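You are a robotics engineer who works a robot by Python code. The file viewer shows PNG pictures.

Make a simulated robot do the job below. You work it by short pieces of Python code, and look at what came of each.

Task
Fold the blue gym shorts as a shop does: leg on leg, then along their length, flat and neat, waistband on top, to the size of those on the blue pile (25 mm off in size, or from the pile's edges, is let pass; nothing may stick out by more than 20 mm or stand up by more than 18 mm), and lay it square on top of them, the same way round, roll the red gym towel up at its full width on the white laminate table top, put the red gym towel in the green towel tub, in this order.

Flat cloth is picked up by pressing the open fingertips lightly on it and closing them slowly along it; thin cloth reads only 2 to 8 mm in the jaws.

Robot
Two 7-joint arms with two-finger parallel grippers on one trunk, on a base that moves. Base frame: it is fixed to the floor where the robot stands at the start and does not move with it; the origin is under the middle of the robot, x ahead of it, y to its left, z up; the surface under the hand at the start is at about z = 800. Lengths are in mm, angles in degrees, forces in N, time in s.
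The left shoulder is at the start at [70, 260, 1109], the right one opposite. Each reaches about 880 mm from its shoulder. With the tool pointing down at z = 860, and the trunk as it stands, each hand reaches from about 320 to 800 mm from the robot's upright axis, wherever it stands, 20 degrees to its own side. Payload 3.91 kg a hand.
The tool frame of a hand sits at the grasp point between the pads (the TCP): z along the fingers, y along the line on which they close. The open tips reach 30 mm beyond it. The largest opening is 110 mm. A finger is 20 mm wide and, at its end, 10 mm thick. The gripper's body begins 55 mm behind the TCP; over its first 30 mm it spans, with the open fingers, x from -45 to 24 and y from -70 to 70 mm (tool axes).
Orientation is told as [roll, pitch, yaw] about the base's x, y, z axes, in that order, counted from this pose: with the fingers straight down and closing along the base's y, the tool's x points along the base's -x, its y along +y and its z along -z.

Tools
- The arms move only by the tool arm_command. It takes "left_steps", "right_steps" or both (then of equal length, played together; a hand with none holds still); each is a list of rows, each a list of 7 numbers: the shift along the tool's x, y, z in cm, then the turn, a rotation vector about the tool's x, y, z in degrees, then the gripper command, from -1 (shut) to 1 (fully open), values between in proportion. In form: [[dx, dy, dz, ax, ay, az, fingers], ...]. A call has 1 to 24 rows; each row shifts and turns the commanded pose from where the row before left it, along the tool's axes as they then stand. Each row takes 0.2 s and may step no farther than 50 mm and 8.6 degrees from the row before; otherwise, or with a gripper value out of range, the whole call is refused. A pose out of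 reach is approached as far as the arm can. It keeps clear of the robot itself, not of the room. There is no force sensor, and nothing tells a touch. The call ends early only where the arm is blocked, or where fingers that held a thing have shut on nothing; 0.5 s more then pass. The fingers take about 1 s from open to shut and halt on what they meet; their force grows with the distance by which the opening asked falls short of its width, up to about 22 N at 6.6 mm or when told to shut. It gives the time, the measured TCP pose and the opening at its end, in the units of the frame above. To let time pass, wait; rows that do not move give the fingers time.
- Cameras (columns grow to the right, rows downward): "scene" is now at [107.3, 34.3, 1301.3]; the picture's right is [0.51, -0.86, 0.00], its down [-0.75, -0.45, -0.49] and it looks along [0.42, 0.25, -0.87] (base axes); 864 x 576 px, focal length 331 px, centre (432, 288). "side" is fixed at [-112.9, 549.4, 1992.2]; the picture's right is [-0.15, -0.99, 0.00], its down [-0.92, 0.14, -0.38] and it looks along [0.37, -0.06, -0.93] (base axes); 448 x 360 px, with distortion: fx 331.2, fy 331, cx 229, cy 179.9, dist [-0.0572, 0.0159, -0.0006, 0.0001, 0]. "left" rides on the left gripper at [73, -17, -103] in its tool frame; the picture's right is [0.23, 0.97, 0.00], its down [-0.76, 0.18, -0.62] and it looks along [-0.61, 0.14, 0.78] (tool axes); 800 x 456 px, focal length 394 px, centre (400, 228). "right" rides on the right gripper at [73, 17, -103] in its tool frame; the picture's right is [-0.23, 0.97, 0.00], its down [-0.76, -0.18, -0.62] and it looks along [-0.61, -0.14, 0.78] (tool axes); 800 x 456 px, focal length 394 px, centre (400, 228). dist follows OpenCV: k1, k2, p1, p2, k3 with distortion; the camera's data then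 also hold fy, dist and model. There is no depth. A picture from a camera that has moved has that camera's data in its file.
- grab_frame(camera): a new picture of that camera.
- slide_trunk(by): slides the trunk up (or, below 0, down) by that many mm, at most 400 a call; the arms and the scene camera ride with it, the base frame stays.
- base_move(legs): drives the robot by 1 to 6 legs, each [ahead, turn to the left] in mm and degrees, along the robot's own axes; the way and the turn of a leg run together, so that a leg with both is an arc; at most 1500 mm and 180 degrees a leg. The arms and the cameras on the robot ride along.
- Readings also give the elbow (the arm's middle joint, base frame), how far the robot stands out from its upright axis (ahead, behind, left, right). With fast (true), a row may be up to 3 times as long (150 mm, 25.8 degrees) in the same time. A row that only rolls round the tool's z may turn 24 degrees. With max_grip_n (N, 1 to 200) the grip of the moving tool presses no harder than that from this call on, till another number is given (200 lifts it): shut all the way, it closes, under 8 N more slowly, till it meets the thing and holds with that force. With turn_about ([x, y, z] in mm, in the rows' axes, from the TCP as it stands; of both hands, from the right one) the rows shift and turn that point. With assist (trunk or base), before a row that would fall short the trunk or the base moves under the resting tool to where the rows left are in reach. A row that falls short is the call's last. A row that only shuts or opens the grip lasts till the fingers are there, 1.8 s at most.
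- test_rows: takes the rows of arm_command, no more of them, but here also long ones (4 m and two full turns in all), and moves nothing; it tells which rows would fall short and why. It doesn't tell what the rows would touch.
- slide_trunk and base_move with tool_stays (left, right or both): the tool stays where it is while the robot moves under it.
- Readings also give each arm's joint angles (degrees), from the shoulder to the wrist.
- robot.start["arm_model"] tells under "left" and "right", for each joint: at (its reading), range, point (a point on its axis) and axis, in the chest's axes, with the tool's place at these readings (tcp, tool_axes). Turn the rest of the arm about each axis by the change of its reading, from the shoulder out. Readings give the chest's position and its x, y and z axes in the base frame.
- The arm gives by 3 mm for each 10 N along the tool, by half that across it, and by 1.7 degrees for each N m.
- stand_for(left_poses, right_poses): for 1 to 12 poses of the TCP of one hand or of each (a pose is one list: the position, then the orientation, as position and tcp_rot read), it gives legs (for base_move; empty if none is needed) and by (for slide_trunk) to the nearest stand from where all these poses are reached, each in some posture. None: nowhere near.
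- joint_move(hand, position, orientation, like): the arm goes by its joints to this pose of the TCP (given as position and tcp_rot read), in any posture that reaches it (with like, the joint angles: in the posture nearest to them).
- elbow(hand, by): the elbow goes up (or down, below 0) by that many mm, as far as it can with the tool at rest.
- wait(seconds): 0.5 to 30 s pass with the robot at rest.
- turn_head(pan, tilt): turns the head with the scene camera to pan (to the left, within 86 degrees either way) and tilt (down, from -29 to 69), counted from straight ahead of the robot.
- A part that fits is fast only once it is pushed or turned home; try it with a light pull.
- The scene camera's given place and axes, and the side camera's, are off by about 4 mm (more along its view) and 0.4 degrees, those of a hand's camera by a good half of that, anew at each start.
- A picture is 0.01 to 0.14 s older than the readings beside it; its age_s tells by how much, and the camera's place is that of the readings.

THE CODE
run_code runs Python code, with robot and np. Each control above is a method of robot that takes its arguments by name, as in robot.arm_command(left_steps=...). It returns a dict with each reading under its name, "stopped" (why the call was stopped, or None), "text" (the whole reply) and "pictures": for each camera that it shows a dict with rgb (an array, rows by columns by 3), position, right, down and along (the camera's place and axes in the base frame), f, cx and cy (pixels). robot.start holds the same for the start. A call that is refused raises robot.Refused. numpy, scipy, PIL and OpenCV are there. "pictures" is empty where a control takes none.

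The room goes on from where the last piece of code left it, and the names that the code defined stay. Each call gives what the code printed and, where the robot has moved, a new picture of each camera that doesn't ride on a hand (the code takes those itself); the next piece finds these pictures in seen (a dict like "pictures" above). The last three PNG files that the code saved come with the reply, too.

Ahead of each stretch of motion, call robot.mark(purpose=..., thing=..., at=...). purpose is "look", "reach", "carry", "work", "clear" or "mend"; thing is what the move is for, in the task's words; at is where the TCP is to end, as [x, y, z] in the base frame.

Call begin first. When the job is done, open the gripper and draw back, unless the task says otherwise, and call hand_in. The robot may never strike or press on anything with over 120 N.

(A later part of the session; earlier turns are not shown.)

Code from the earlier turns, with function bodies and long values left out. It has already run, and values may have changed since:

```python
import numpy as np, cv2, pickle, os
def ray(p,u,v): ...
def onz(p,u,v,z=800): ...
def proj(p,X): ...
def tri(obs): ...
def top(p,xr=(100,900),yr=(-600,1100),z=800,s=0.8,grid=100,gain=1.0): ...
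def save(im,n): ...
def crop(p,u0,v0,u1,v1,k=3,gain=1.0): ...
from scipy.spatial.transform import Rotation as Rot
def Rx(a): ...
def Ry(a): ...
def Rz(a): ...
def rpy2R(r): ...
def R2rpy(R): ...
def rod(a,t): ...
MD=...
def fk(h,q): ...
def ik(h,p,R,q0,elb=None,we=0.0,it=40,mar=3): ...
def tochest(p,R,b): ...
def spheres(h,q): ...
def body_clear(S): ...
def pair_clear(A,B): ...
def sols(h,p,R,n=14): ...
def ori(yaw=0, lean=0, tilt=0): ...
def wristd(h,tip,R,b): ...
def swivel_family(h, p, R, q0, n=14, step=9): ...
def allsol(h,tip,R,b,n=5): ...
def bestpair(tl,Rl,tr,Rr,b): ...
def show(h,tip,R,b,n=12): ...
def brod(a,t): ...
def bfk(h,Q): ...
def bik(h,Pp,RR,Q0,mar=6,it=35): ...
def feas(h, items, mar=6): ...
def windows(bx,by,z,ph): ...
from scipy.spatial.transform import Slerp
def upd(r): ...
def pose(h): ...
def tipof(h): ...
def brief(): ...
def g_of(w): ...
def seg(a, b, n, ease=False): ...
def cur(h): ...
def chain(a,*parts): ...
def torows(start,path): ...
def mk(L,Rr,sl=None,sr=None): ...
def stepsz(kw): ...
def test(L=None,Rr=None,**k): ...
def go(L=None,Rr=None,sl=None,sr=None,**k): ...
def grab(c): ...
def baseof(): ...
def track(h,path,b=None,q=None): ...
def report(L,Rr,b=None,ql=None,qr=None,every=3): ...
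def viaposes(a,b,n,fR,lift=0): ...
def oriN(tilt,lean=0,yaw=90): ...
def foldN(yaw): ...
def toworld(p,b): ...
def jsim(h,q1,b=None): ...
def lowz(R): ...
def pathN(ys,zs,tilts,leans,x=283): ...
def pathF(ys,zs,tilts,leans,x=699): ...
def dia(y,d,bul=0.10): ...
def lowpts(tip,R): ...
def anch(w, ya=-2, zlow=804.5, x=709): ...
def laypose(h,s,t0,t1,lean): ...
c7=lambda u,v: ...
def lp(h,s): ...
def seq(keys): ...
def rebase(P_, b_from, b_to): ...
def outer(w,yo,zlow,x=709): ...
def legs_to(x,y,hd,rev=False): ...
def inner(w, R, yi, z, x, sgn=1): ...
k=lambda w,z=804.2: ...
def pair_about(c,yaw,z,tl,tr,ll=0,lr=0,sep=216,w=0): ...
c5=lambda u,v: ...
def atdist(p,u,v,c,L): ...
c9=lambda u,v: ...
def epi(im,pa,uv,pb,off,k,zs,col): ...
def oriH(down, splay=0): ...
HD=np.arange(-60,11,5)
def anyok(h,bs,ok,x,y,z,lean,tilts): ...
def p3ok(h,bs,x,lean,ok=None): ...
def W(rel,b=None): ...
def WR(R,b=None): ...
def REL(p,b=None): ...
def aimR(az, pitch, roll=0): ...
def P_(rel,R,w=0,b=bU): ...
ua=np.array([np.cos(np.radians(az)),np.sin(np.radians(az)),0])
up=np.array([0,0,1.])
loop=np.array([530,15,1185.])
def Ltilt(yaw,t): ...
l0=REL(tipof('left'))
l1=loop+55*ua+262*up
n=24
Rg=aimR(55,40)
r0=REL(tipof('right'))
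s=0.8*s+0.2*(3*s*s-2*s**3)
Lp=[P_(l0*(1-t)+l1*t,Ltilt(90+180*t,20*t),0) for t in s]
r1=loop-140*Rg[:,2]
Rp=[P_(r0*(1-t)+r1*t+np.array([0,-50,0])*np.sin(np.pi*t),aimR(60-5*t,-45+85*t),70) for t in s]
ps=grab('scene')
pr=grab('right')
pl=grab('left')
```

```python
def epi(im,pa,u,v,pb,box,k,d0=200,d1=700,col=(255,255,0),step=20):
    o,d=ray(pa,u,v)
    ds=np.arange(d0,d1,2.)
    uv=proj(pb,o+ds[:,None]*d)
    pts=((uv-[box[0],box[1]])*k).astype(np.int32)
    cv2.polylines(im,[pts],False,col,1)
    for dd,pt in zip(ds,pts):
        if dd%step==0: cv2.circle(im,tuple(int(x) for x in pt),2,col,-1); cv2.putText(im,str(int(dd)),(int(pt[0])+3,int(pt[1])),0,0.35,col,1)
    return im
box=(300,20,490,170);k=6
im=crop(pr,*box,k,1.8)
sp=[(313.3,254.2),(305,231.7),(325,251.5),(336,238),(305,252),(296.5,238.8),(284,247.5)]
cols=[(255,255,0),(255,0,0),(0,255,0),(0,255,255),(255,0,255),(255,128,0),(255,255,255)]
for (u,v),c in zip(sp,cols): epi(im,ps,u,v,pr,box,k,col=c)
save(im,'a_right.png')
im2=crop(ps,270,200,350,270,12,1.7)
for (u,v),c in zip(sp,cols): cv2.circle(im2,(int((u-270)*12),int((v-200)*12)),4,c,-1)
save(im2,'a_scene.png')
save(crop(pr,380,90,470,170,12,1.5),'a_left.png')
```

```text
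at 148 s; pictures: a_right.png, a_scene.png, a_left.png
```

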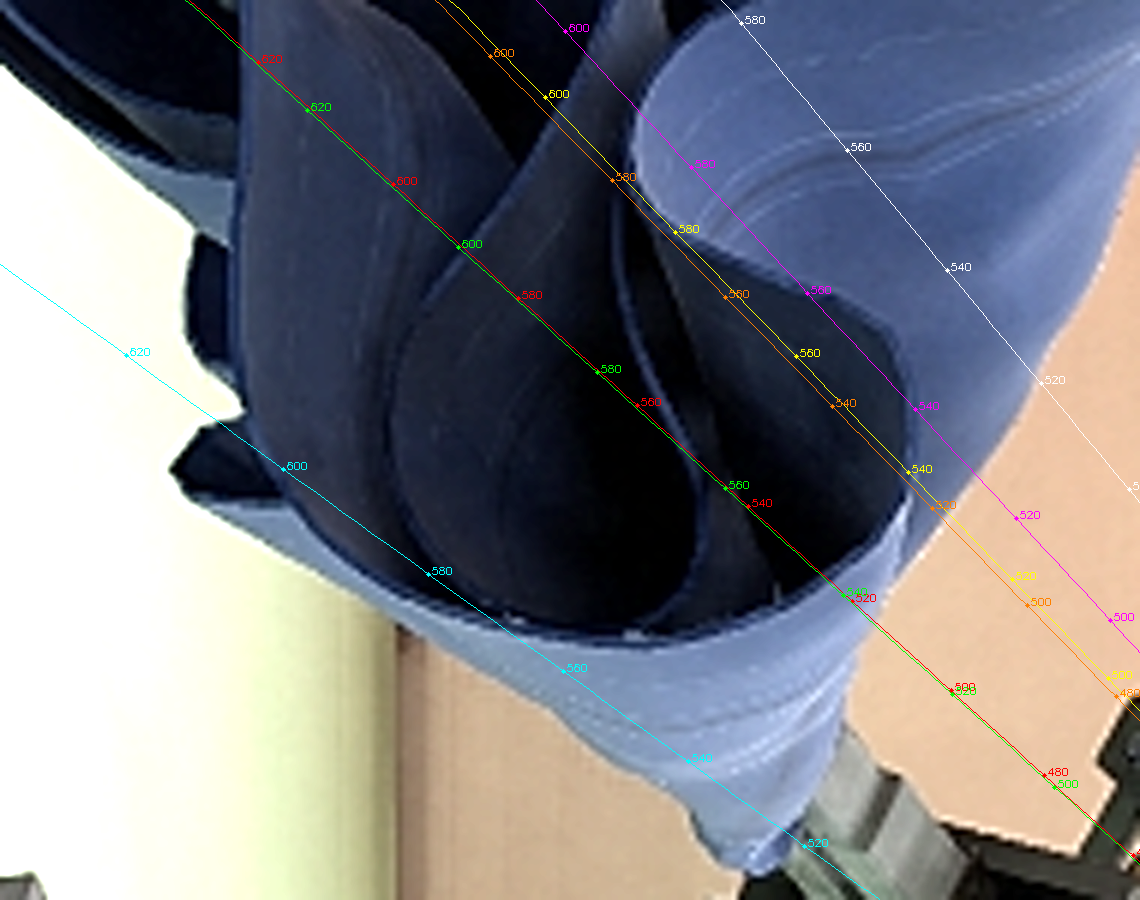

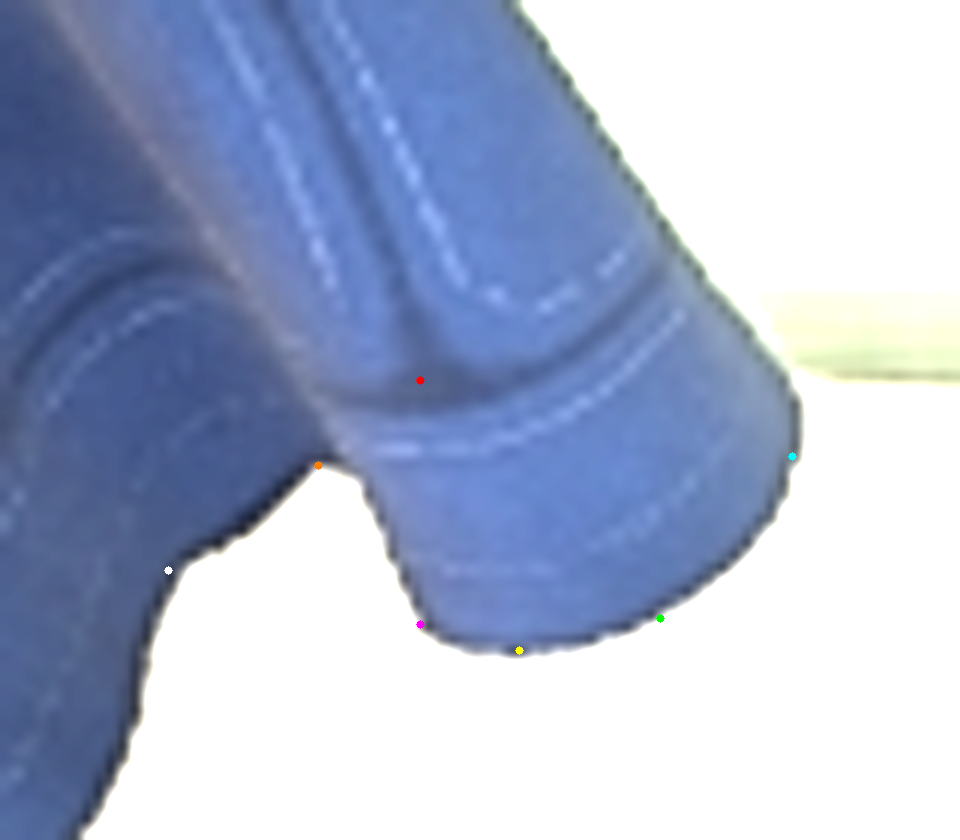

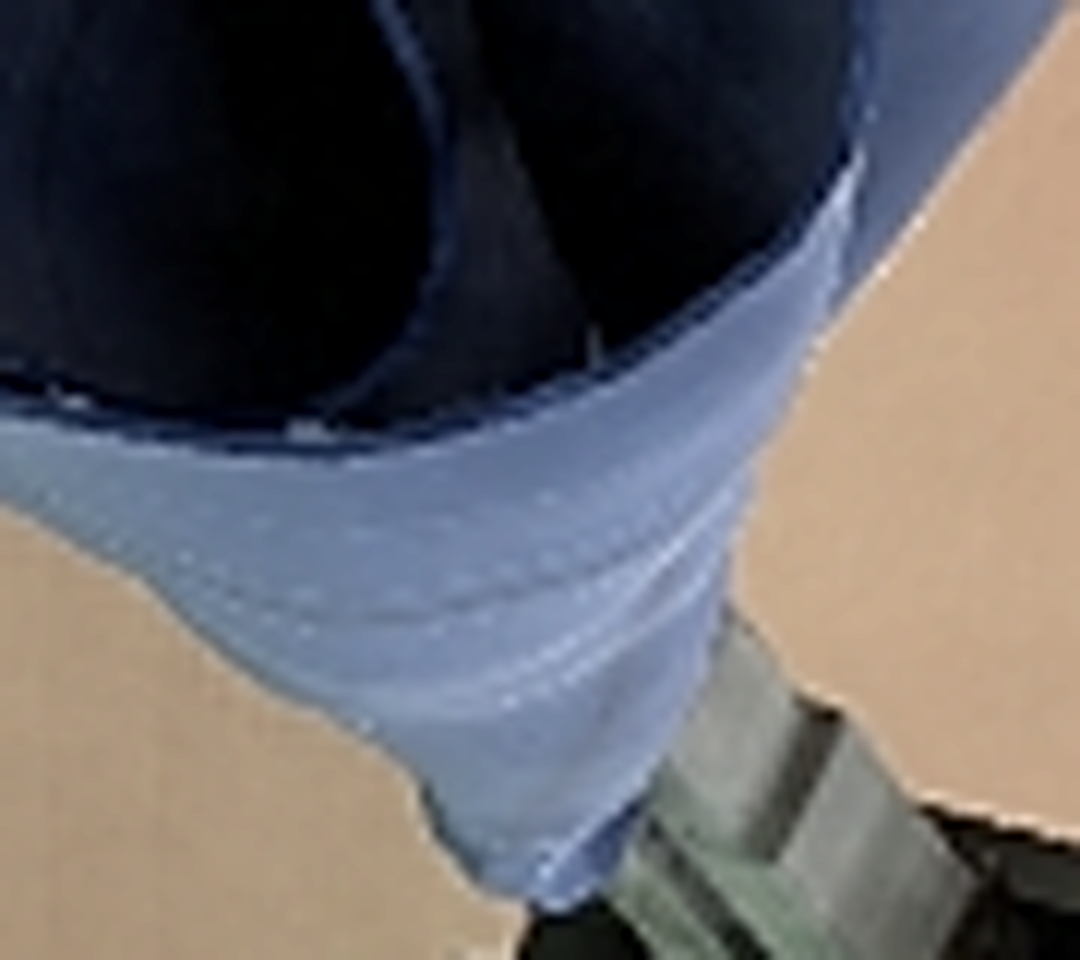

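```python
def rp(x,y): return (300+x/6,20+y/6)
obs=[((313.3,254.2),rp(909,472)),((325,251.5),rp(830,585)),((336,238),rp(505,630)),((305,252),rp(810,295)),((296.5,238.8),rp(640,210))]
for a,b in obs:
    X,e=tri([(ps,*a),(pr,*b)]); print(REL(X).round(1),e, np.linalg.norm(X-tipof('left')).round(1))
def gam(im,g=0.45):
    x=im.astype(float)/255; return (np.clip(x**g*1.5-0.15,0,1)*255).astype(np.uint8)
pics=[grab('right') for i in range(8)]
av=np.mean([p['rgb'] for p in pics],0)
im=cv2.resize(av[0:150,300:490].astype(np.float32),None,fx=6,fy=6,interpolation=cv2.INTER_CUBIC)
save(gam(np.clip(im,0,255)),'a_right.png')
```

```text
[ 493.2   14.7 1213. ] [0.0, 0.0] 248.7
[ 495.    -2.9 1209.9] [0.1, 0.1] 255.0
[ 525.2  -25.  1201.7] [0.0, 0.0] 262.8
[ 511.1   26.9 1204.4] [0.0, 0.0] 250.8
[ 537.9   33.6 1210.8] [0.0, 0.0] 239.6
at 153 s; pictures: a_right.png
```

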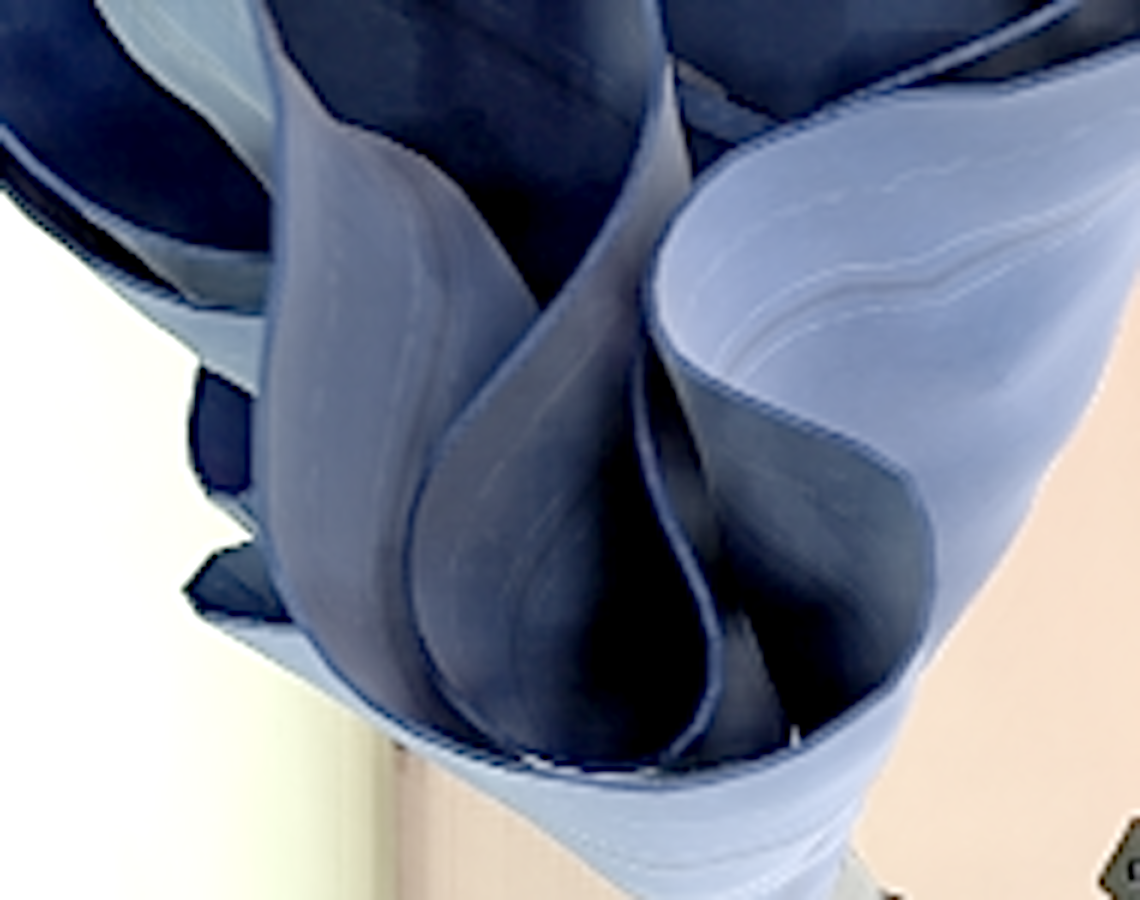

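```python
outer=[(262,0),(275,100),(275,200),(262,320),(260,450),(268,560),(305,635),(370,705),(450,745),(550,778),(650,785),(750,765),(840,725),(905,675),(932,590),(925,510),(895,465),(820,430),(730,390),(670,350),(650,290),(670,220),(730,155),(810,120),(900,90),(1000,88),(1140,45)]
inn=[(655,0),(663,70),(640,160),(590,250),(530,335),(470,405),(430,465),(410,540),(415,620),(450,695),(510,750),(580,765),(660,762),(705,720),(718,650),(700,585),(660,510),(640,440),(640,360),(645,290)]
def zc(i): return np.interp(i,[0,5,9,12,14,17,20,26],[1170,1195,1202,1210,1213,1205,1210,1185])
O=np.array([REL(onz(pr,300+x/6,y/6,zc(i))) for i,(x,y) in enumerate(outer)])
I=np.array([REL(onz(pr,300+x/6,y/6,1203)) for i,(x,y) in enumerate(inn)])
def plotc(curves,marks=(),xr=(440,640),yr=(-80,120),s=4):
    im=np.full((int((xr[1]-xr[0])*s),int((yr[1]-yr[0])*s),3),255,np.uint8)
    f=lambda p:(int((yr[1]-p[1])*s),int((xr[1]-p[0])*s))
    for x in range(xr[0],xr[1],20): cv2.line(im,f((x,yr[0])),f((x,yr[1])),(220,220,220),1);cv2.putText(im,str(x),f((x,yr[1])),0,0.4,(0,0,0))
    for y in range(yr[0],yr[1],20): cv2.line(im,f((xr[0],y)),f((xr[1],y)),(220,220,220),1);cv2.putText(im,str(y),f((xr[1]-4,y)),0,0.4,(0,0,0))
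    for c,col in curves: cv2.polylines(im,[np.array([f(p) for p in c])],False,col,2)
    for p,col in marks: cv2.circle(im,f(p),5,col,-1)
    return im
save(plotc([(O,(0,0,255)),(I,(0,160,0))],[(O[14],(255,0,0)),(REL(tipof('left')),(0,0,0)),(REL(tipof('right')),(255,0,255))]),'a_plot.png')
so=np.r_[0,np.cumsum(np.linalg.norm(np.diff(O,axis=0),axis=1))]; print(np.c_[O.round(),(so-so[14]).round()])
si=np.r_[0,np.cumsum(np.linalg.norm(np.diff(I,axis=0),axis=1))]; print(np.c_[I.round(),si.round()])
```

```text
[[ 577.   33. 1170. -160.]
 [ 573.   25. 1175. -150.]
 [ 571.   17. 1180. -140.]
 [ 568.    6. 1185. -127.]
 [ 564.   -7. 1190. -113.]
 [ 559.  -17. 1195. -101.]
 [ 552.  -23. 1197.  -91.]
 [ 541.  -27. 1198.  -80.]
 [ 531.  -27. 1200.  -69.]
 [ 519.  -26. 1202.  -57.]
 [ 509.  -22. 1205.  -46.]
 [ 500.  -14. 1207.  -34.]
 [ 493.   -5. 1210.  -22.]
 [ 489.    4. 1212.  -12.]
 [ 491.   16. 1213.    0.]
 [ 495.   24. 1210.    9.]
 [ 500.   26. 1208.   15.]
 [ 509.   26. 1205.   25.]
 [ 522.   28. 1207.   38.]
 [ 532.   31. 1208.   49.]
 [ 539.   38. 1210.   59.]
 [ 539.   45. 1206.   67.]
 [ 534.   53. 1202.   77.]
 [ 525.   57. 1198.   88.]
 [ 515.   61. 1193.   99.]
 [ 503.   62. 1189.  112.]
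 [ 489.   69. 1185.  127.]]
[[ 552.   70. 1203.    0.]
 [ 547.   62. 1203.   10.]
 [ 544.   50. 1203.   22.]
 [ 545.   37. 1203.   35.]
 [ 547.   24. 1203.   48.]
 [ 550.   13. 1203.   59.]
 [ 551.    5. 1203.   68.]
 [ 549.   -5. 1203.   78.]
 [ 543.  -14. 1203.   88.]
 [ 535.  -21. 1203.   99.]
 [ 525.  -24. 1203.  109.]
 [ 517.  -23. 1203.  118.]
 [ 508.  -19. 1203.  127.]
 [ 506.  -13. 1203.  134.]
 [ 508.   -4. 1203.  143.]
 [ 513.    2. 1203.  151.]
 [ 522.    9. 1203.  162.]
 [ 528.   16. 1203.  172.]
 [ 533.   26. 1203.  182.]
 [ 536.   34. 1203.  192.]]
at 153 s; pictures: a_plot.png
```

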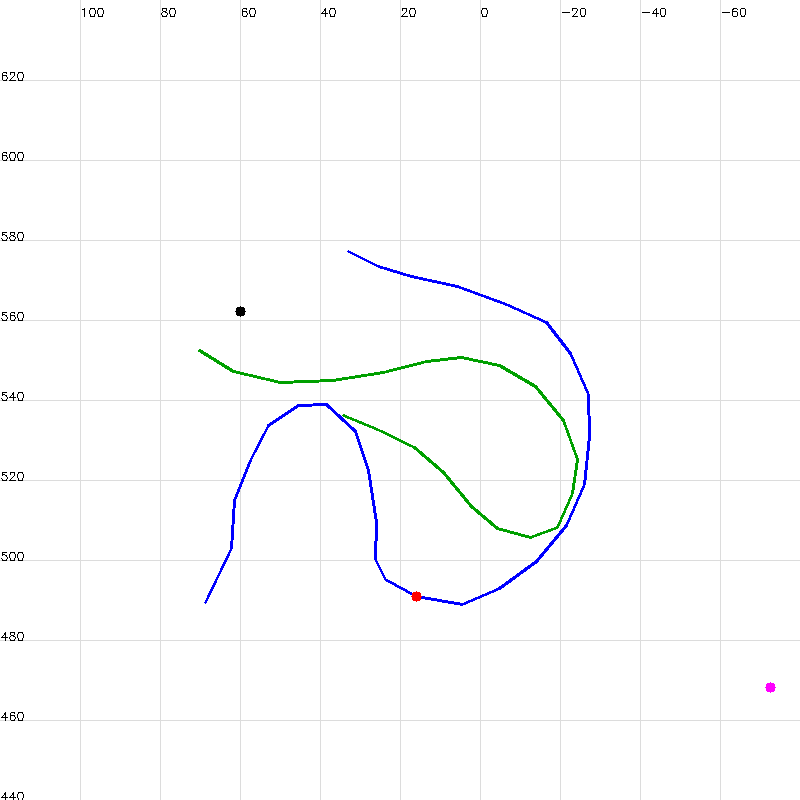

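```python
ap=tipof('left')
for (u,v,L) in [(284,247.5,252),(281,260,262),(270,275,275),(255,281,285),(238,289,300),(213,262,262)]:
    print((u,v),REL(atdist(ps,u,v,ap,L)).round())
for h in ['left','right']: print(h,MD[h]['rng'].round().tolist())
def frame(azd,el,side):
    e=Rz(azd)@[1,0,0];nn=Rz(azd)@[0,1,0]
    u=np.sin(np.radians(side))*nn+np.cos(np.radians(side))*up
    z=np.cos(np.radians(el))*e+np.sin(np.radians(el))*u
    y=np.cross(u,e)
    return np.c_[np.cross(y,z),y,z]
for azd in (-10,5,20):
    Rg=frame(azd,36,14)
    g=np.array([62,55,238.]);g/=np.linalg.norm(g)
    tg=np.array([521,4,1206.])+32*g
    a=cur('right');pre=P_(tg-75*Rg[:,2],Rg,66);fin=P_(tg,Rg,66)
    Rp=seg(a,pre,10)+seg(pre,fin,4)
    print(azd,tg.round());report(None,Rp,every=4)
```

```text
(284, 247.5) [ 542.   58. 1197.]
(281, 260) [ 525.   68. 1188.]
(270, 275) [ 508.   90. 1180.]
(255, 281) [ 511.  116. 1173.]
(238, 289) [ 513.  145. 1164.]
(213, 262) [ 542.  161. 1206.]
left [[-66.0, 170.0], [-23.0, 147.0], [-147.0, 147.0], [2.0, 144.0], [-84.0, 84.0], [-115.0, 115.0], [-172.0, 172.0]]
right [[-66.0, 170.0], [-23.0, 147.0], [-147.0, 147.0], [2.0, 144.0], [-84.0, 84.0], [-115.0, 115.0], [-172.0, 172.0]]
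-10 [ 529.   11. 1236.]
0 [144, 3, -116, 83, -71, 37, 78]  [24, 27, -86, 87, 62, 39, 48] 0 pair 388 body 33 81
4 [144, 3, -116, 83, -71, 37, 78]  [11, 19, -71, 101, 51, 25, 7] 0 pair 340 body 33 60
8 [144, 3, -116, 83, -71, 37, 78]  [3, 0, -62, 102, 52, 25, -26] 0 pair 294 body 33 12
12 [144, 3, -116, 83, -71, 37, 78]  [8, -6, -58, 100, 52, 20, -33] 0 pair 239 body 33 -12
13 [144, 3, -116, 83, -71, 37, 78]  [11, -7, -58, 99, 52, 18, -32] 0 pair 226 body 33 -14
5 [ 529.   11. 1236.]
0 [144, 3, -116, 83, -71, 37, 78]  [24, 28, -86, 86, 61, 40, 49] 0 pair 389 body 33 82
4 [144, 3, -116, 83, -71, 37, 78]  [15, 23, -73, 102, 49, 27, 15] 0 pair 342 body 33 72
8 [144, 3, -116, 83, -71, 37, 78]  [7, 11, -65, 107, 48, 20, -15] 0 pair 297 body 33 41
12 [144, 3, -116, 83, -71, 37, 78]  [11, 4, -59, 106, 43, 14, -22] 0 pair 241 body 33 22
13 [144, 3, -116, 83, -71, 37, 78]  [13, 3, -58, 105, 42, 12, -22] 0 pair 227 body 33 19
20 [ 529.   11. 1236.]
0 [144, 3, -116, 83, -71, 37, 78]  [24, 28, -86, 86, 61, 41, 51] 0 pair 389 body 33 82
4 [144, 3, -116, 83, -71, 37, 78]  [18, 27, -74, 100, 47, 30, 23] 0 pair 344 body 33 81
8 [144, 3, -116, 83, -71, 37, 78]  [13, 21, -68, 109, 43, 19, -1] 0 pair 300 body 33 67
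12 [144, 3, -116, 83, -71, 37, 78]  [16, 14, -61, 109, 37, 12, -7] 0 pair 243 body 33 49
13 [144, 3, -116, 83, -71, 37, 78]  [18, 13, -60, 108, 36, 10, -7] 0 pair 228 body 33 45
at 153 s; pictures: none, as the robot has not moved
```

```python
th=25
c0=np.array([521,4,1206.]); c1=c0+[15,-25,0]
def Tm(p,t=1): return c0+(c1-c0)*t+Rz(th*t)@(np.array(p,float)-c0)
lA=REL(tipof('left')); RL0=Ltilt(270,20)
n=10
s=np.arange(1,n+1)/n; s=0.5*s+0.5*(3*s*s-2*s**3)
Lp=[P_(Tm(lA,t),Rz(th*t)@RL0,0) for t in s]
Rg=frame(-10+th,36,14); tg=Tm(c0+32*g)
pre=P_(tg-80*Rg[:,2],Rg,68); fin=P_(tg,Rg,68)
Rp=seg(cur('right'),pre,n,True)
ql,qr=report(Lp,Rp,every=3)
ql,qr=report([Lp[-1]]*4,seg(pre,fin,4),ql=ql,qr=qr)
# turn-over
lB=Tm(lA); d0=lB-tg; rad=np.linalg.norm(d0); az0=np.degrees(np.arctan2(d0[1],d0[0])); el0=np.degrees(np.arcsin(d0[2]/rad)); print(rad,az0,el0)
def turnover(tg,Rg,lB,RLa,RLb,endp,az1=60,el1=-10,n=24,slack=8):
    d0=lB-tg; rad=np.linalg.norm(d0); az0=np.degrees(np.arctan2(d0[1],d0[0])); el0=np.degrees(np.arcsin(d0[2]/rad))
    s=np.arange(1,n+1)/n; s=0.6*s+0.4*(3*s*s-2*s**3)
    Re=aimR(az1,el1-40)
    sr=Slerp([0,1],Rot.from_matrix([Rg,Re])); sl=Slerp([0,1],Rot.from_matrix([RLa,RLb]))
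    Lp=[];Rp=[]
    for t in s:
        t=min(t,1);c=tg*(1-t)+np.array(endp)*t;a=np.radians(az0+(az1-az0)*t);e=np.radians(el0+(el1-el0)*t)
        rr=rad-slack*min(1,4*t)
        Lp.append(P_(c+rr*np.array([np.cos(e)*np.cos(a),np.cos(e)*np.sin(a),np.sin(e)]),sl(t).as_matrix(),0));Rp.append(P_(c,sr(t).as_matrix(),0))
    return Lp,Rp
for RLb,name in [(Ltilt(295,0),'vert'),(Ltilt(295,15),'15')]:
    L2,R2=turnover(tg,Rg,lB,Rz(th)@RL0,RLb,(500,-45,1350),az1=62)
    print(name,REL(L2[-1][0]).round());report(L2,R2,ql=ql,qr=qr,every=4)
```

```text
0 [147, 1, -121, 84, -65, 40, 83] 0 [24, 28, -85, 84, 61, 42, 53] 0 pair 393 body 30 82
3 [148, -1, -123, 83, -65, 42, 90] 0 [18, 28, -75, 97, 49, 33, 29] 0 pair 358 body 24 83
6 [149, -5, -125, 81, -66, 45, 98] 0 [14, 24, -69, 106, 46, 22, 7] 0 pair 316 body 17 74
9 [150, -8, -127, 79, -67, 47, 104] 0 [10, 19, -64, 111, 44, 17, -9] 0 pair 286 body 11 60
0 [150, -8, -127, 79, -66, 47, 104] 0 [11, 17, -62, 110, 42, 15, -9] 0 pair 270 body 11 56
3 [150, -8, -127, 79, -66, 47, 104] 0 [17, 12, -58, 108, 37, 10, -9] 0 pair 225 body 11 44
219.58150785523722 80.8726493660562 74.36205825227377
vert [ 598.  139. 1313.]
0 [150, -7, -127, 80, -66, 47, 103] 0 [17, 13, -57, 110, 36, 6, -10] 0 pair 223 body 13 47
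4 [148, -2, -128, 81, -66, 47, 100] 0 [18, 18, -55, 123, 30, -17, -10] 0 pair 213 body 22 59
8 [146, 2, -130, 81, -67, 47, 96] 0 [28, 24, -54, 135, 20, -47, 4] 0 pair 204 body 32 74
12 [141, 5, -131, 80, -68, 47, 92] 0 [82, 39, -86, 140, -21, -59, 87] 0 pair 197 body 38 119
16 [136, 6, -131, 77, -68, 47, 90] 0 [113, 36, -101, 136, -40, -32, 124] 0 pair 173 body 42 111
20 [132, 5, -131, 75, -67, 47, 89] 0 [119, 35, -97, 127, -47, -6, 128] 0 pair 151 body 43 107
23 [130, 5, -131, 74, -66, 48, 90] 0 [122, 33, -96, 121, -51, 7, 127] 0 pair 139 body 44 103
15 [ 598.  139. 1313.]
0 [150, -7, -127, 80, -66, 46, 104] 0 [17, 13, -57, 110, 36, 6, -10] 0 pair 223 body 13 47
4 [149, -1, -127, 84, -66, 43, 103] 0 [18, 18, -55, 123, 30, -17, -10] 0 pair 213 body 25 59
8 [147, 5, -127, 88, -66, 40, 101] 0 [28, 24, -54, 135, 20, -47, 4] 0 pair 202 body 38 74
12 [143, 9, -126, 90, -65, 35, 100] 0 [82, 39, -86, 140, -21, -59, 87] 0 pair 189 body 48 119
16 [138, 12, -125, 91, -64, 31, 100] 0 [113, 36, -101, 136, -40, -32, 124] 0 pair 163 body 54 111
20 [134, 13, -124, 92, -63, 27, 102] 0 [119, 35, -97, 127, -47, -6, 128] 0 pair 140 body 58 107
23 [132, 13, -123, 93, -63, 25, 103] 0 [122, 33, -96, 121, -51, 7, 127] 0 pair 128 body 58 103
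at 153 s; pictures: none, as the robot has not moved
```

```python
robot.mark(purpose='mend',thing='blue gym shorts: waistband',at=[float(x) for x in fin[0]-30*fin[1][:,2]])
r=go(Lp,Rp)
ps=grab('scene'); pr=grab('right'); pl=grab('left')
save(crop(ps,200,130,440,330,4,1.5),'a_scene.png'); save(gam(crop(pr,200,0,600,300,3,1.0),0.6),'a_right.png'); save(crop(pl,100,0,500,250,3,1.6),'a_left.png')
```

```text
left tip - aim [-0.5 -0.3  0.2]
right tip - aim [ 0.4 -1.   0.4]
t 155.4 stopped None base [3.4, -404.4, 27.6] chest z 1398.5
  left tip [ 468.1 -108.3 1447.9] rot [20.0, 0.1, -37.5] w 6.4 q [147.2, -6.8, -122.1, 77.4, -73.8, 44.1, 99.7]
  right tip [ 447.8 -217.4 1191. ] rot [-157.3, -51.7, -155.7] w 67.0 q [25.4, 21.7, -88.2, 108.5, 68.4, 12.0, -3.1]
at 156 s; pictures: scene, side, a_scene.png, a_right.png, a_left.png
```

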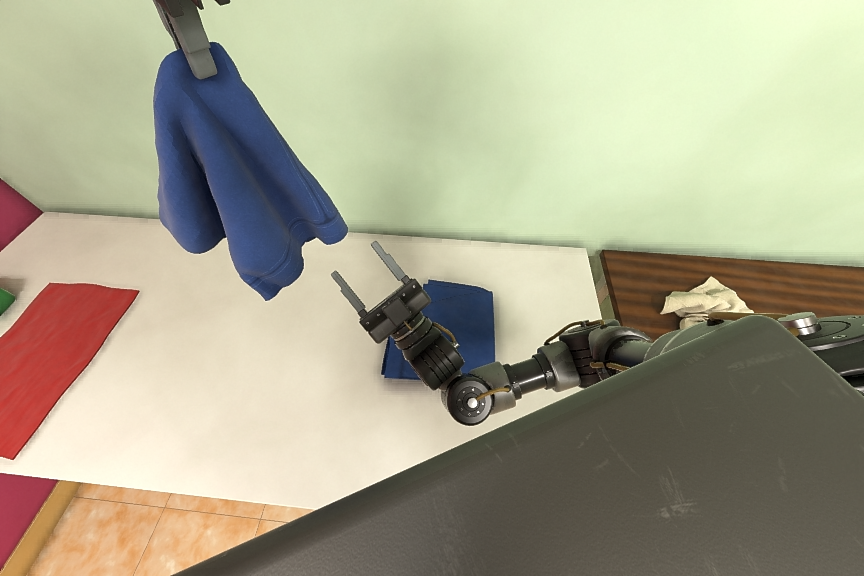

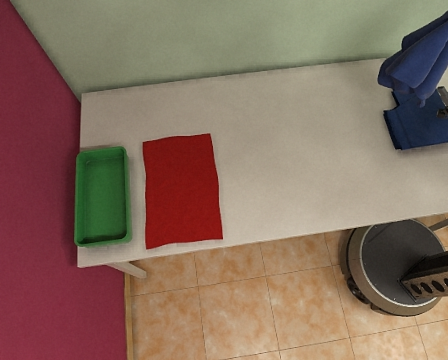

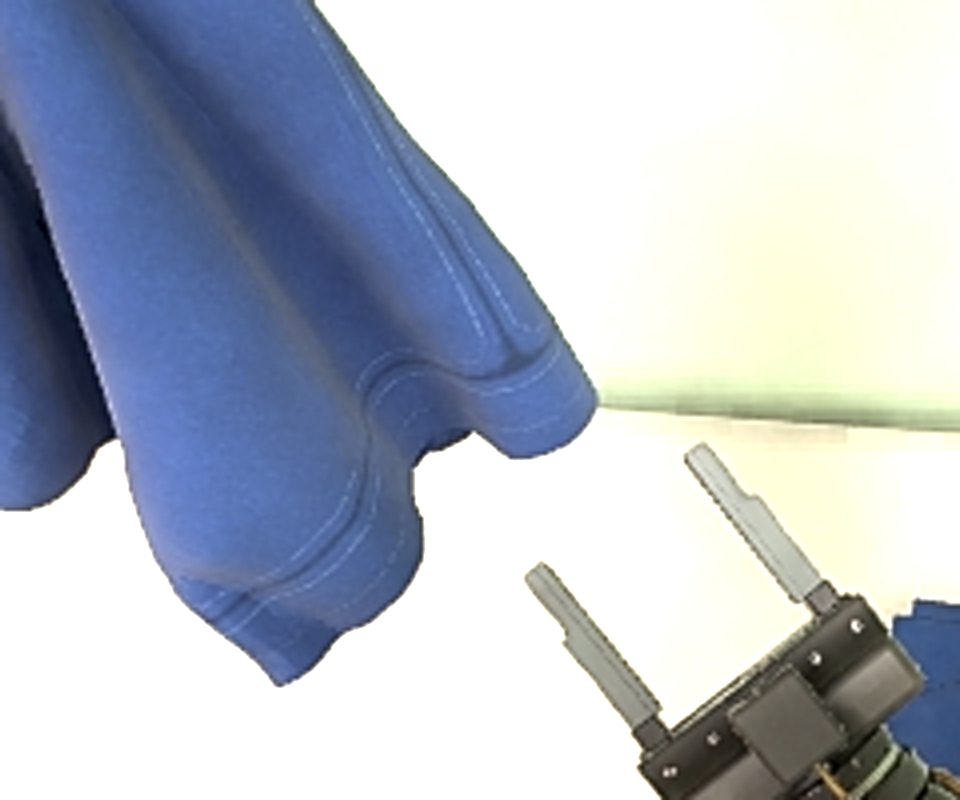

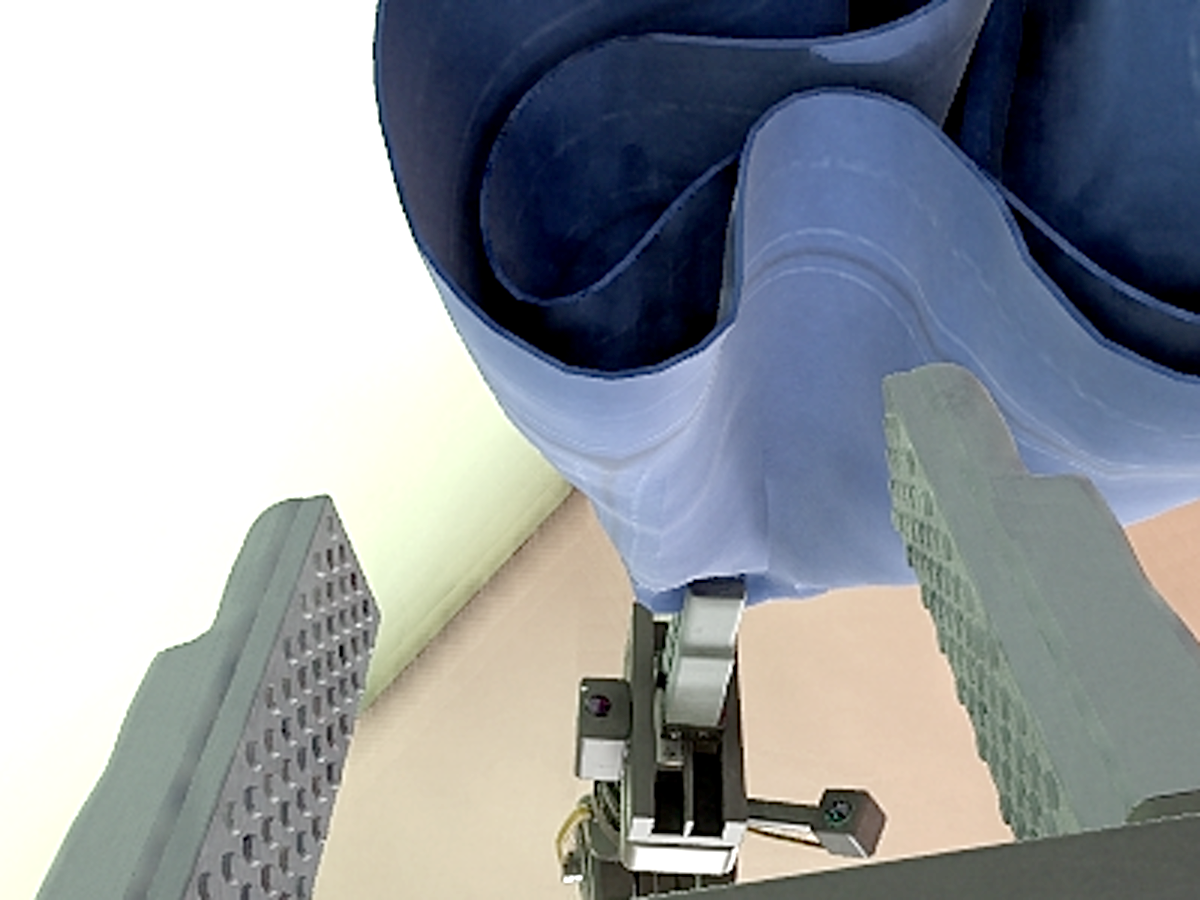

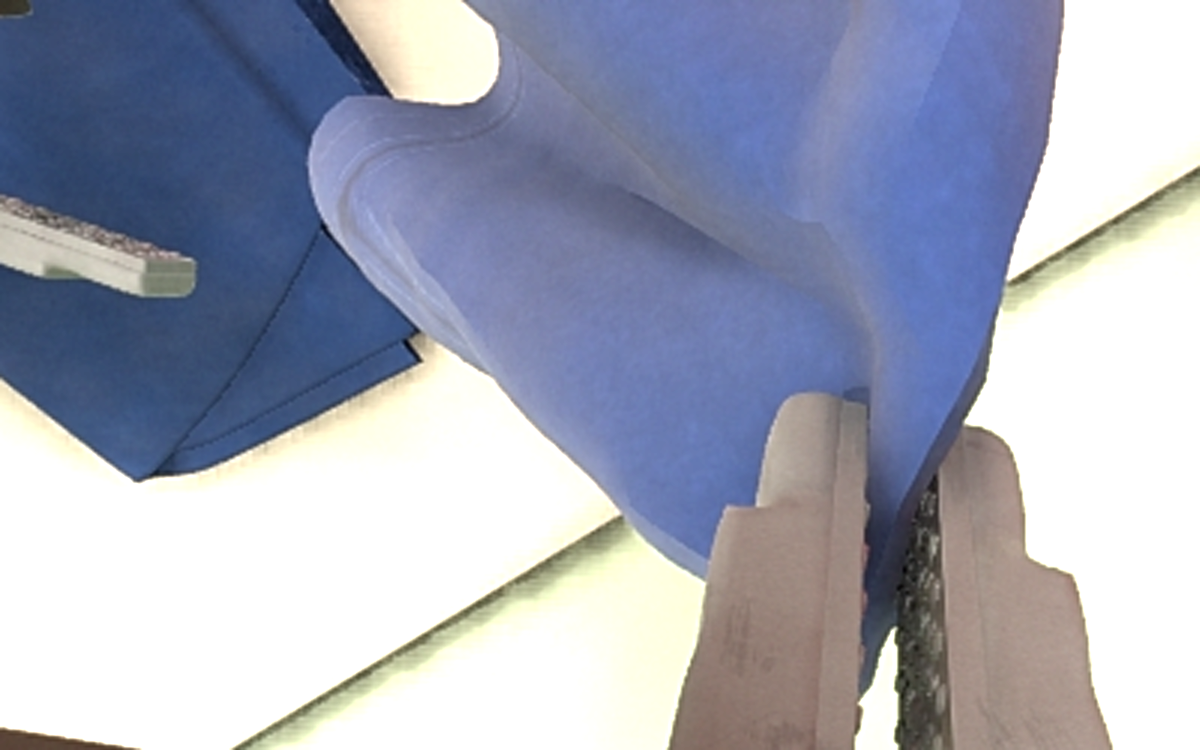

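```python
def rq(x,y): return (200+x/3,y/3)
def sq(x,y): return (200+x/4,130+y/4)
def tool(X,P): return ((np.array(X)-P[0])@P[1]).round(1)
X,e=tri([(ps,*sq(512,366)),(pr,*rq(612,466))]);print('seam/band',REL(X).round(1),e,tool(X,fin))
box=(310,0,620,180);k=4
im=gam(crop(pr,*box,k,1.0),0.6)
sp=[sq(598,400),sq(578,435),sq(550,451),sq(520,459),sq(497,452),sq(472,431),sq(412,470),sq(423,535)]
cols=[(255,255,0),(255,0,0),(0,255,0),(0,255,255),(255,0,255),(255,128,0),(255,255,255),(128,128,255)]
for (u,v),c in zip(sp,cols): epi(im,ps,u,v,pr,box,k,col=c,step=10,d0=480,d1=640)
# prediction from the former trace
for c,col in ((O,(255,255,0)),(I,(0,255,0))):
    uv=proj(pr,np.array([W(Tm(p)) for p in c]))
    for q in uv: cv2.circle(im,(int((q[0]-box[0])*k),int((q[1]-box[1])*k)),4,col,1)
save(im,'a_right.png')
```

```text
seam/band [ 511.   -21.5 1251.8] [0.5, 0.5] [-29.9  -5.9 -16.4]
at 156 s; pictures: a_right.png
```

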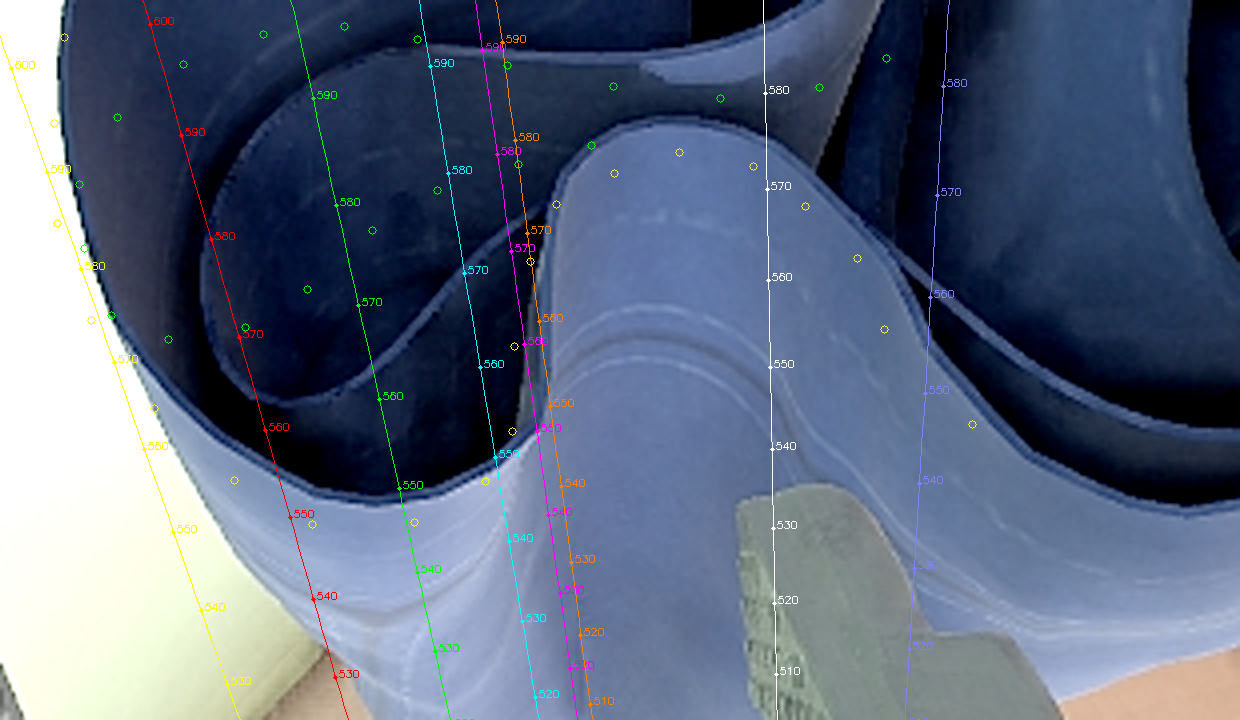

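```python
p0=dict(pics[0])
Rm=Rz(th)
p0['position']=W(Tm(REL(p0['position'])))
for k_ in('right','down','along'): p0[k_]=Rm@np.array(p0[k_])
def rq4(x,y): return (310+x/4,y/4)
O2=[rq4(*p) for p in [(68,0),(58,80),(65,180),(85,270),(125,350),(165,400),(230,455),(310,493),(390,500),(450,490),(500,465),(535,432),(548,350),(548,260),(565,175),(610,135),(680,118),(760,135),(820,180),(880,240),(925,330),(1030,450),(1110,495),(1180,512),(1240,505)]]
I2=[rq4(*p) for p in [(820,0),(770,28),(690,48),(600,58),(500,50),(420,45),(360,58),(290,95),(235,145),(207,205),(200,280),(212,345),(245,392),(285,403),(340,390),(390,355),(440,295),(490,245),(540,210)]]
def dens(c,n=12):
    c=np.array(c,float);t=np.linspace(0,len(c)-1,(len(c)-1)*n+1);return np.c_[np.interp(t,range(len(c)),c[:,0]),np.interp(t,range(len(c)),c[:,1])]
def match(pa,ca,pb,cb,zr=(1170,1250)):
    cb=dens(cb);out=[]
    for u,v in ca:
        o,d=ray(pa,u,v);ds=(np.arange(zr[0],zr[1],0.5)-o[2])/d[2];X=o+ds[:,None]*d;uv=proj(pb,X)
        D=np.linalg.norm(uv[:,None]-cb[None],axis=2).min(1)
        idx=[i for i in range(1,len(D)-1) if D[i]<=D[i-1] and D[i]<D[i+1] and D[i]<0.8]
        out.append([REL(X[i]).round() for i in idx])
    return out
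O1=[(300+x/6,y/6) for x,y in outer];I1=[(300+x/6,y/6) for x,y in inn]
for a,m in zip(O2,match(pr,O2,p0,O1)): print('O',[x.tolist() for x in m])
for a,m in zip(I2,match(pr,I2,p0,I1)): print('I',[x.tolist() for x in m])
```

```text
O [[569.0, -39.0, 1195.0]]
O [[562.0, -43.0, 1198.0]]
O [[553.0, -46.0, 1202.0]]
O [[542.0, -48.0, 1205.0]]
O [[532.0, -47.0, 1206.0], [533.0, -47.0, 1208.0], [534.0, -47.0, 1210.0], [535.0, -46.0, 1211.0]]
O [[505.0, -50.0, 1177.0], [527.0, -44.0, 1210.0], [528.0, -44.0, 1212.0], [529.0, -44.0, 1213.0], [530.0, -44.0, 1214.0]]
O [[505.0, -44.0, 1190.0], [506.0, -44.0, 1190.0], [507.0, -44.0, 1192.0], [507.0, -44.0, 1193.0], [528.0, -37.0, 1227.0], [529.0, -36.0, 1228.0], [530.0, -36.0, 1230.0]]
O [[505.0, -36.0, 1202.0]]
O [[503.0, -27.0, 1205.0]]
O [[504.0, -19.0, 1208.0]]
O [[505.0, -12.0, 1210.0]]
O [[509.0, -5.0, 1212.0]]
O [[519.0, 1.0, 1213.0]]
O [[529.0, 5.0, 1210.0]]
O [[535.0, 8.0, 1204.0]]
O [[535.0, 14.0, 1200.0]]
O [[529.0, 18.0, 1193.0], [531.0, 19.0, 1194.0]]
O [[508.0, 10.0, 1170.0], [509.0, 11.0, 1172.0], [510.0, 11.0, 1173.0], [511.0, 12.0, 1174.0], [512.0, 13.0, 1176.0], [513.0, 14.0, 1177.0], [513.0, 15.0, 1178.0], [514.0, 16.0, 1180.0], [515.0, 17.0, 1180.0]]
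O []
O []
O [[507.0, 48.0, 1216.0], [508.0, 49.0, 1218.0]]
O []
O []
O []
O []
I [[533.0, 35.0, 1186.0]]
I [[533.0, 29.0, 1188.0]]
I [[536.0, 22.0, 1190.0]]
I [[541.0, 14.0, 1195.0]]
I [[533.0, -4.0, 1180.0], [550.0, 6.0, 1199.0]]
I [[532.0, -14.0, 1176.0], [558.0, 0.0, 1204.0], [559.0, 1.0, 1206.0]]
I [[533.0, -20.0, 1175.0], [565.0, -4.0, 1212.0]]
I [[531.0, -28.0, 1176.0], [568.0, -13.0, 1217.0]]
I [[529.0, -34.0, 1177.0], [567.0, -21.0, 1222.0]]
I [[526.0, -38.0, 1181.0], [564.0, -26.0, 1227.0]]
I [[526.0, -40.0, 1190.0], [559.0, -29.0, 1234.0]]
I [[529.0, -38.0, 1206.0], [549.0, -31.0, 1234.0], [550.0, -31.0, 1236.0], [550.0, -31.0, 1237.0]]
I [[531.0, -33.0, 1220.0], [532.0, -33.0, 1222.0], [546.0, -28.0, 1242.0], [547.0, -27.0, 1244.0]]
I [[532.0, -28.0, 1226.0]]
I [[531.0, -21.0, 1226.0]]
I [[533.0, -13.0, 1225.0]]
I [[537.0, -4.0, 1222.0]]
I [[540.0, 3.0, 1219.0]]
I [[539.0, 9.0, 1214.0]]
at 156 s; pictures: none, as the robot has not moved
```

```python
pics2=[grab('right') for i in range(10)]
av=np.mean([p['rgb'] for p in pics2],0)
im=av[0:135,340:470].astype(np.float32).mean(2)
lg=np.log(im+3); hp=lg-cv2.GaussianBlur(lg,(0,0),6)
o=np.clip(128+hp*500,0,255).astype(np.uint8)
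save(cv2.cvtColor(cv2.resize(o,None,fx=7,fy=7,interpolation=cv2.INTER_CUBIC),cv2.COLOR_GRAY2RGB),'a_right.png')
im=cv2.resize(av[0:135,340:470].astype(np.float32),None,fx=7,fy=7,interpolation=cv2.INTER_CUBIC)
save(np.clip(im*6,0,255).astype(np.uint8),'a_r2.png')
```

```text
at 159 s; pictures: a_right.png, a_r2.png
```

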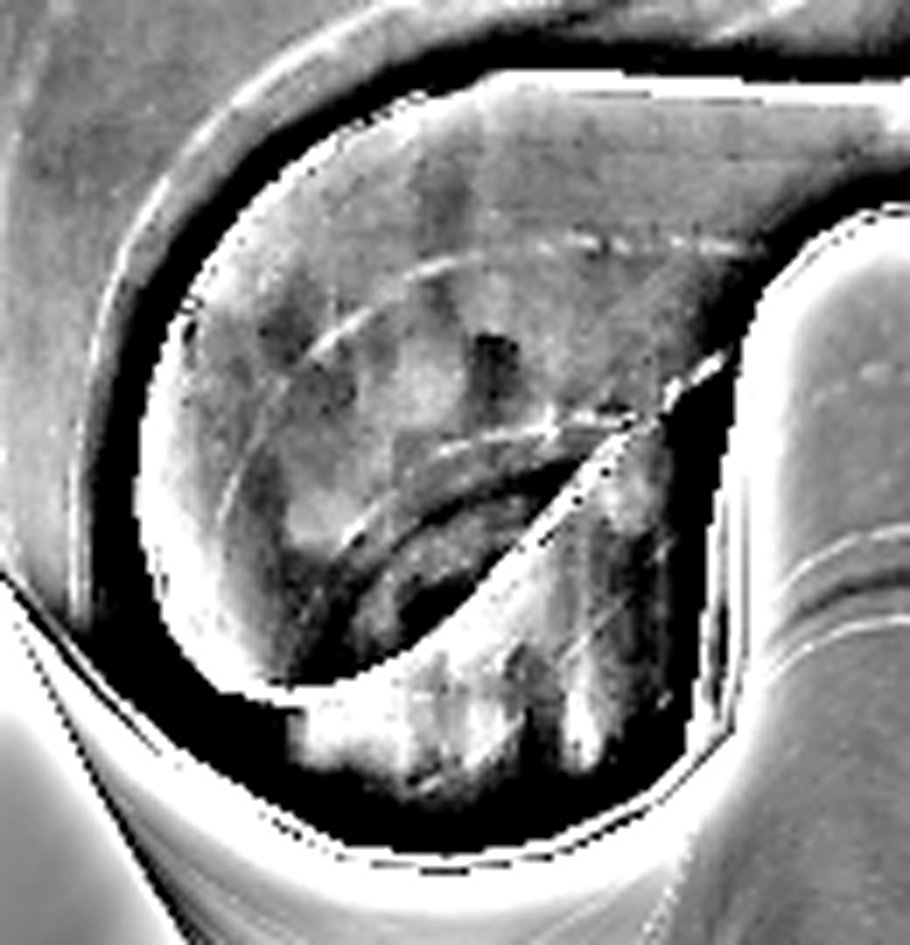

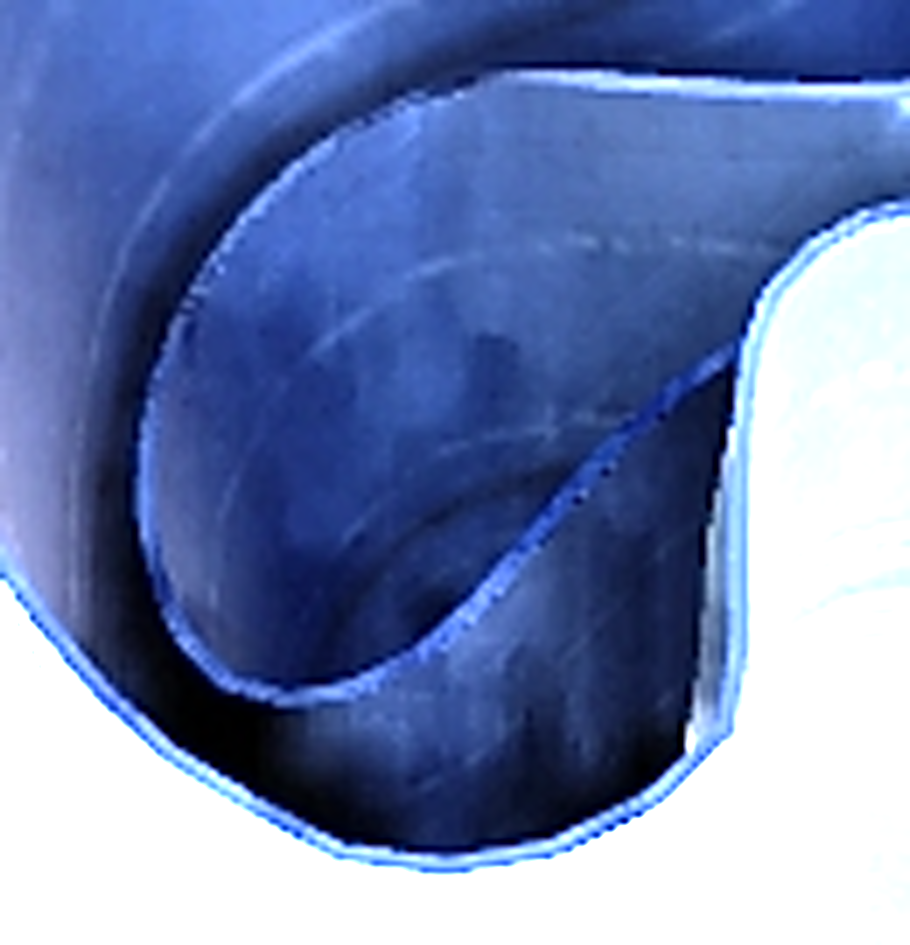

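```python
print(HD)
HD=np.arange(-70,11,5)
def keys(rl,ll,ry,xr=392,xl=562):
    ph=[]
    for nm,y,z,t in [('start',-270,1300,-10),('far',-505,1095,-30),('mid',-390,930,-35),('end',-257,842,-45)]:
        ph.append(('R '+nm,'right',(xr,y,z),ori(ry,rl,t)))
        ph.append(('L '+nm,'left',(xl,y,z),ori(180,ll,t)))
    return ph
for bx,by in [(10,-45),(10,30),(-40,30)]:
    for ry in (90,270):
        print('---',ry);windows(bx,by,1290,keys(10,10,ry))
```

```text
[-60 -55 -50 -45 -40 -35 -30 -25 -20 -15 -10  -5   0   5  10]
--- 90
base 10 -45 1290                  |    |    |  
R start                      .......########## (np.int64(-35), np.int64(10))
L start                      ..########....... (np.int64(-60), np.int64(-25))
R far                        ...##########.... (np.int64(-55), np.int64(-10))
L far                        #########........ (np.int64(-70), np.int64(-30))
R mid                        ........#####.... (np.int64(-30), np.int64(-10))
L mid                        ############..... (np.int64(-70), np.int64(-15))
R end                        ................. 
L end                        ################. (np.int64(-70), np.int64(5))
--- 270
base 10 -45 1290                  |    |    |  
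R start                      .......########## (np.int64(-35), np.int64(10))
L start                      ..########....... (np.int64(-60), np.int64(-25))
R far                        ...##########.... (np.int64(-55), np.int64(-10))
L far                        #########........ (np.int64(-70), np.int64(-30))
R mid                        ........#####.... (np.int64(-30), np.int64(-10))
L mid                        ############..... (np.int64(-70), np.int64(-15))
R end                        ................. 
L end                        ################. (np.int64(-70), np.int64(5))
--- 90
base 10 30 1290                  |    |    |  
R start                      ......#########.. (np.int64(-40), np.int64(0))
L start                      ########......... (np.int64(-70), np.int64(-35))
R far                        ..##########..... (np.int64(-60), np.int64(-15))
L far                        #######.......... (np.int64(-70), np.int64(-40))
R mid                        .....#######..... (np.int64(-45), np.int64(-15))
L mid                        ##########....... (np.int64(-70), np.int64(-25))
R end                        ................. 
L end                        ##############... (np.int64(-70), np.int64(-5))
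--- 270
base 10 30 1290                  |    |    |  
R start                      ......#########.. (np.int64(-40), np.int64(0))
L start                      ########......... (np.int64(-70), np.int64(-35))
R far                        ..##########..... (np.int64(-60), np.int64(-15))
L far                        #######.......... (np.int64(-70), np.int64(-40))
R mid                        .....#######..... (np.int64(-45), np.int64(-15))
L mid                        ##########....... (np.int64(-70), np.int64(-25))
R end                        ................. 
L end                        ##############... (np.int64(-70), np.int64(-5))
--- 90
base -40 30 1290                  |    |    |  
R start                      .......#########. (np.int64(-35), np.int64(5))
L start                      .#######......... (np.int64(-65), np.int64(-35))
R far                        ....#########.... (np.int64(-50), np.int64(-10))
L far                        #######.......... (np.int64(-70), np.int64(-40))
R mid                        ......#######.... (np.int64(-40), np.int64(-10))
L mid                        ##########....... (np.int64(-70), np.int64(-25))
R end                        ................. 
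L end                        #############.... (np.int64(-70), np.int64(-10))
--- 270
base -40 30 1290                  |    |    |  
R start                      .......#########. (np.int64(-35), np.int64(5))
L start                      .#######......... (np.int64(-65), np.int64(-35))
R far                        ...##########.... (np.int64(-55), np.int64(-10))
L far                        #######.......... (np.int64(-70), np.int64(-40))
R mid                        .....########.... (np.int64(-45), np.int64(-10))
L mid                        ##########....... (np.int64(-70), np.int64(-25))
R end                        ................. 
L end                        #############.... (np.int64(-70), np.int64(-10))
at 159 s; pictures: none, as the robot has not moved
```

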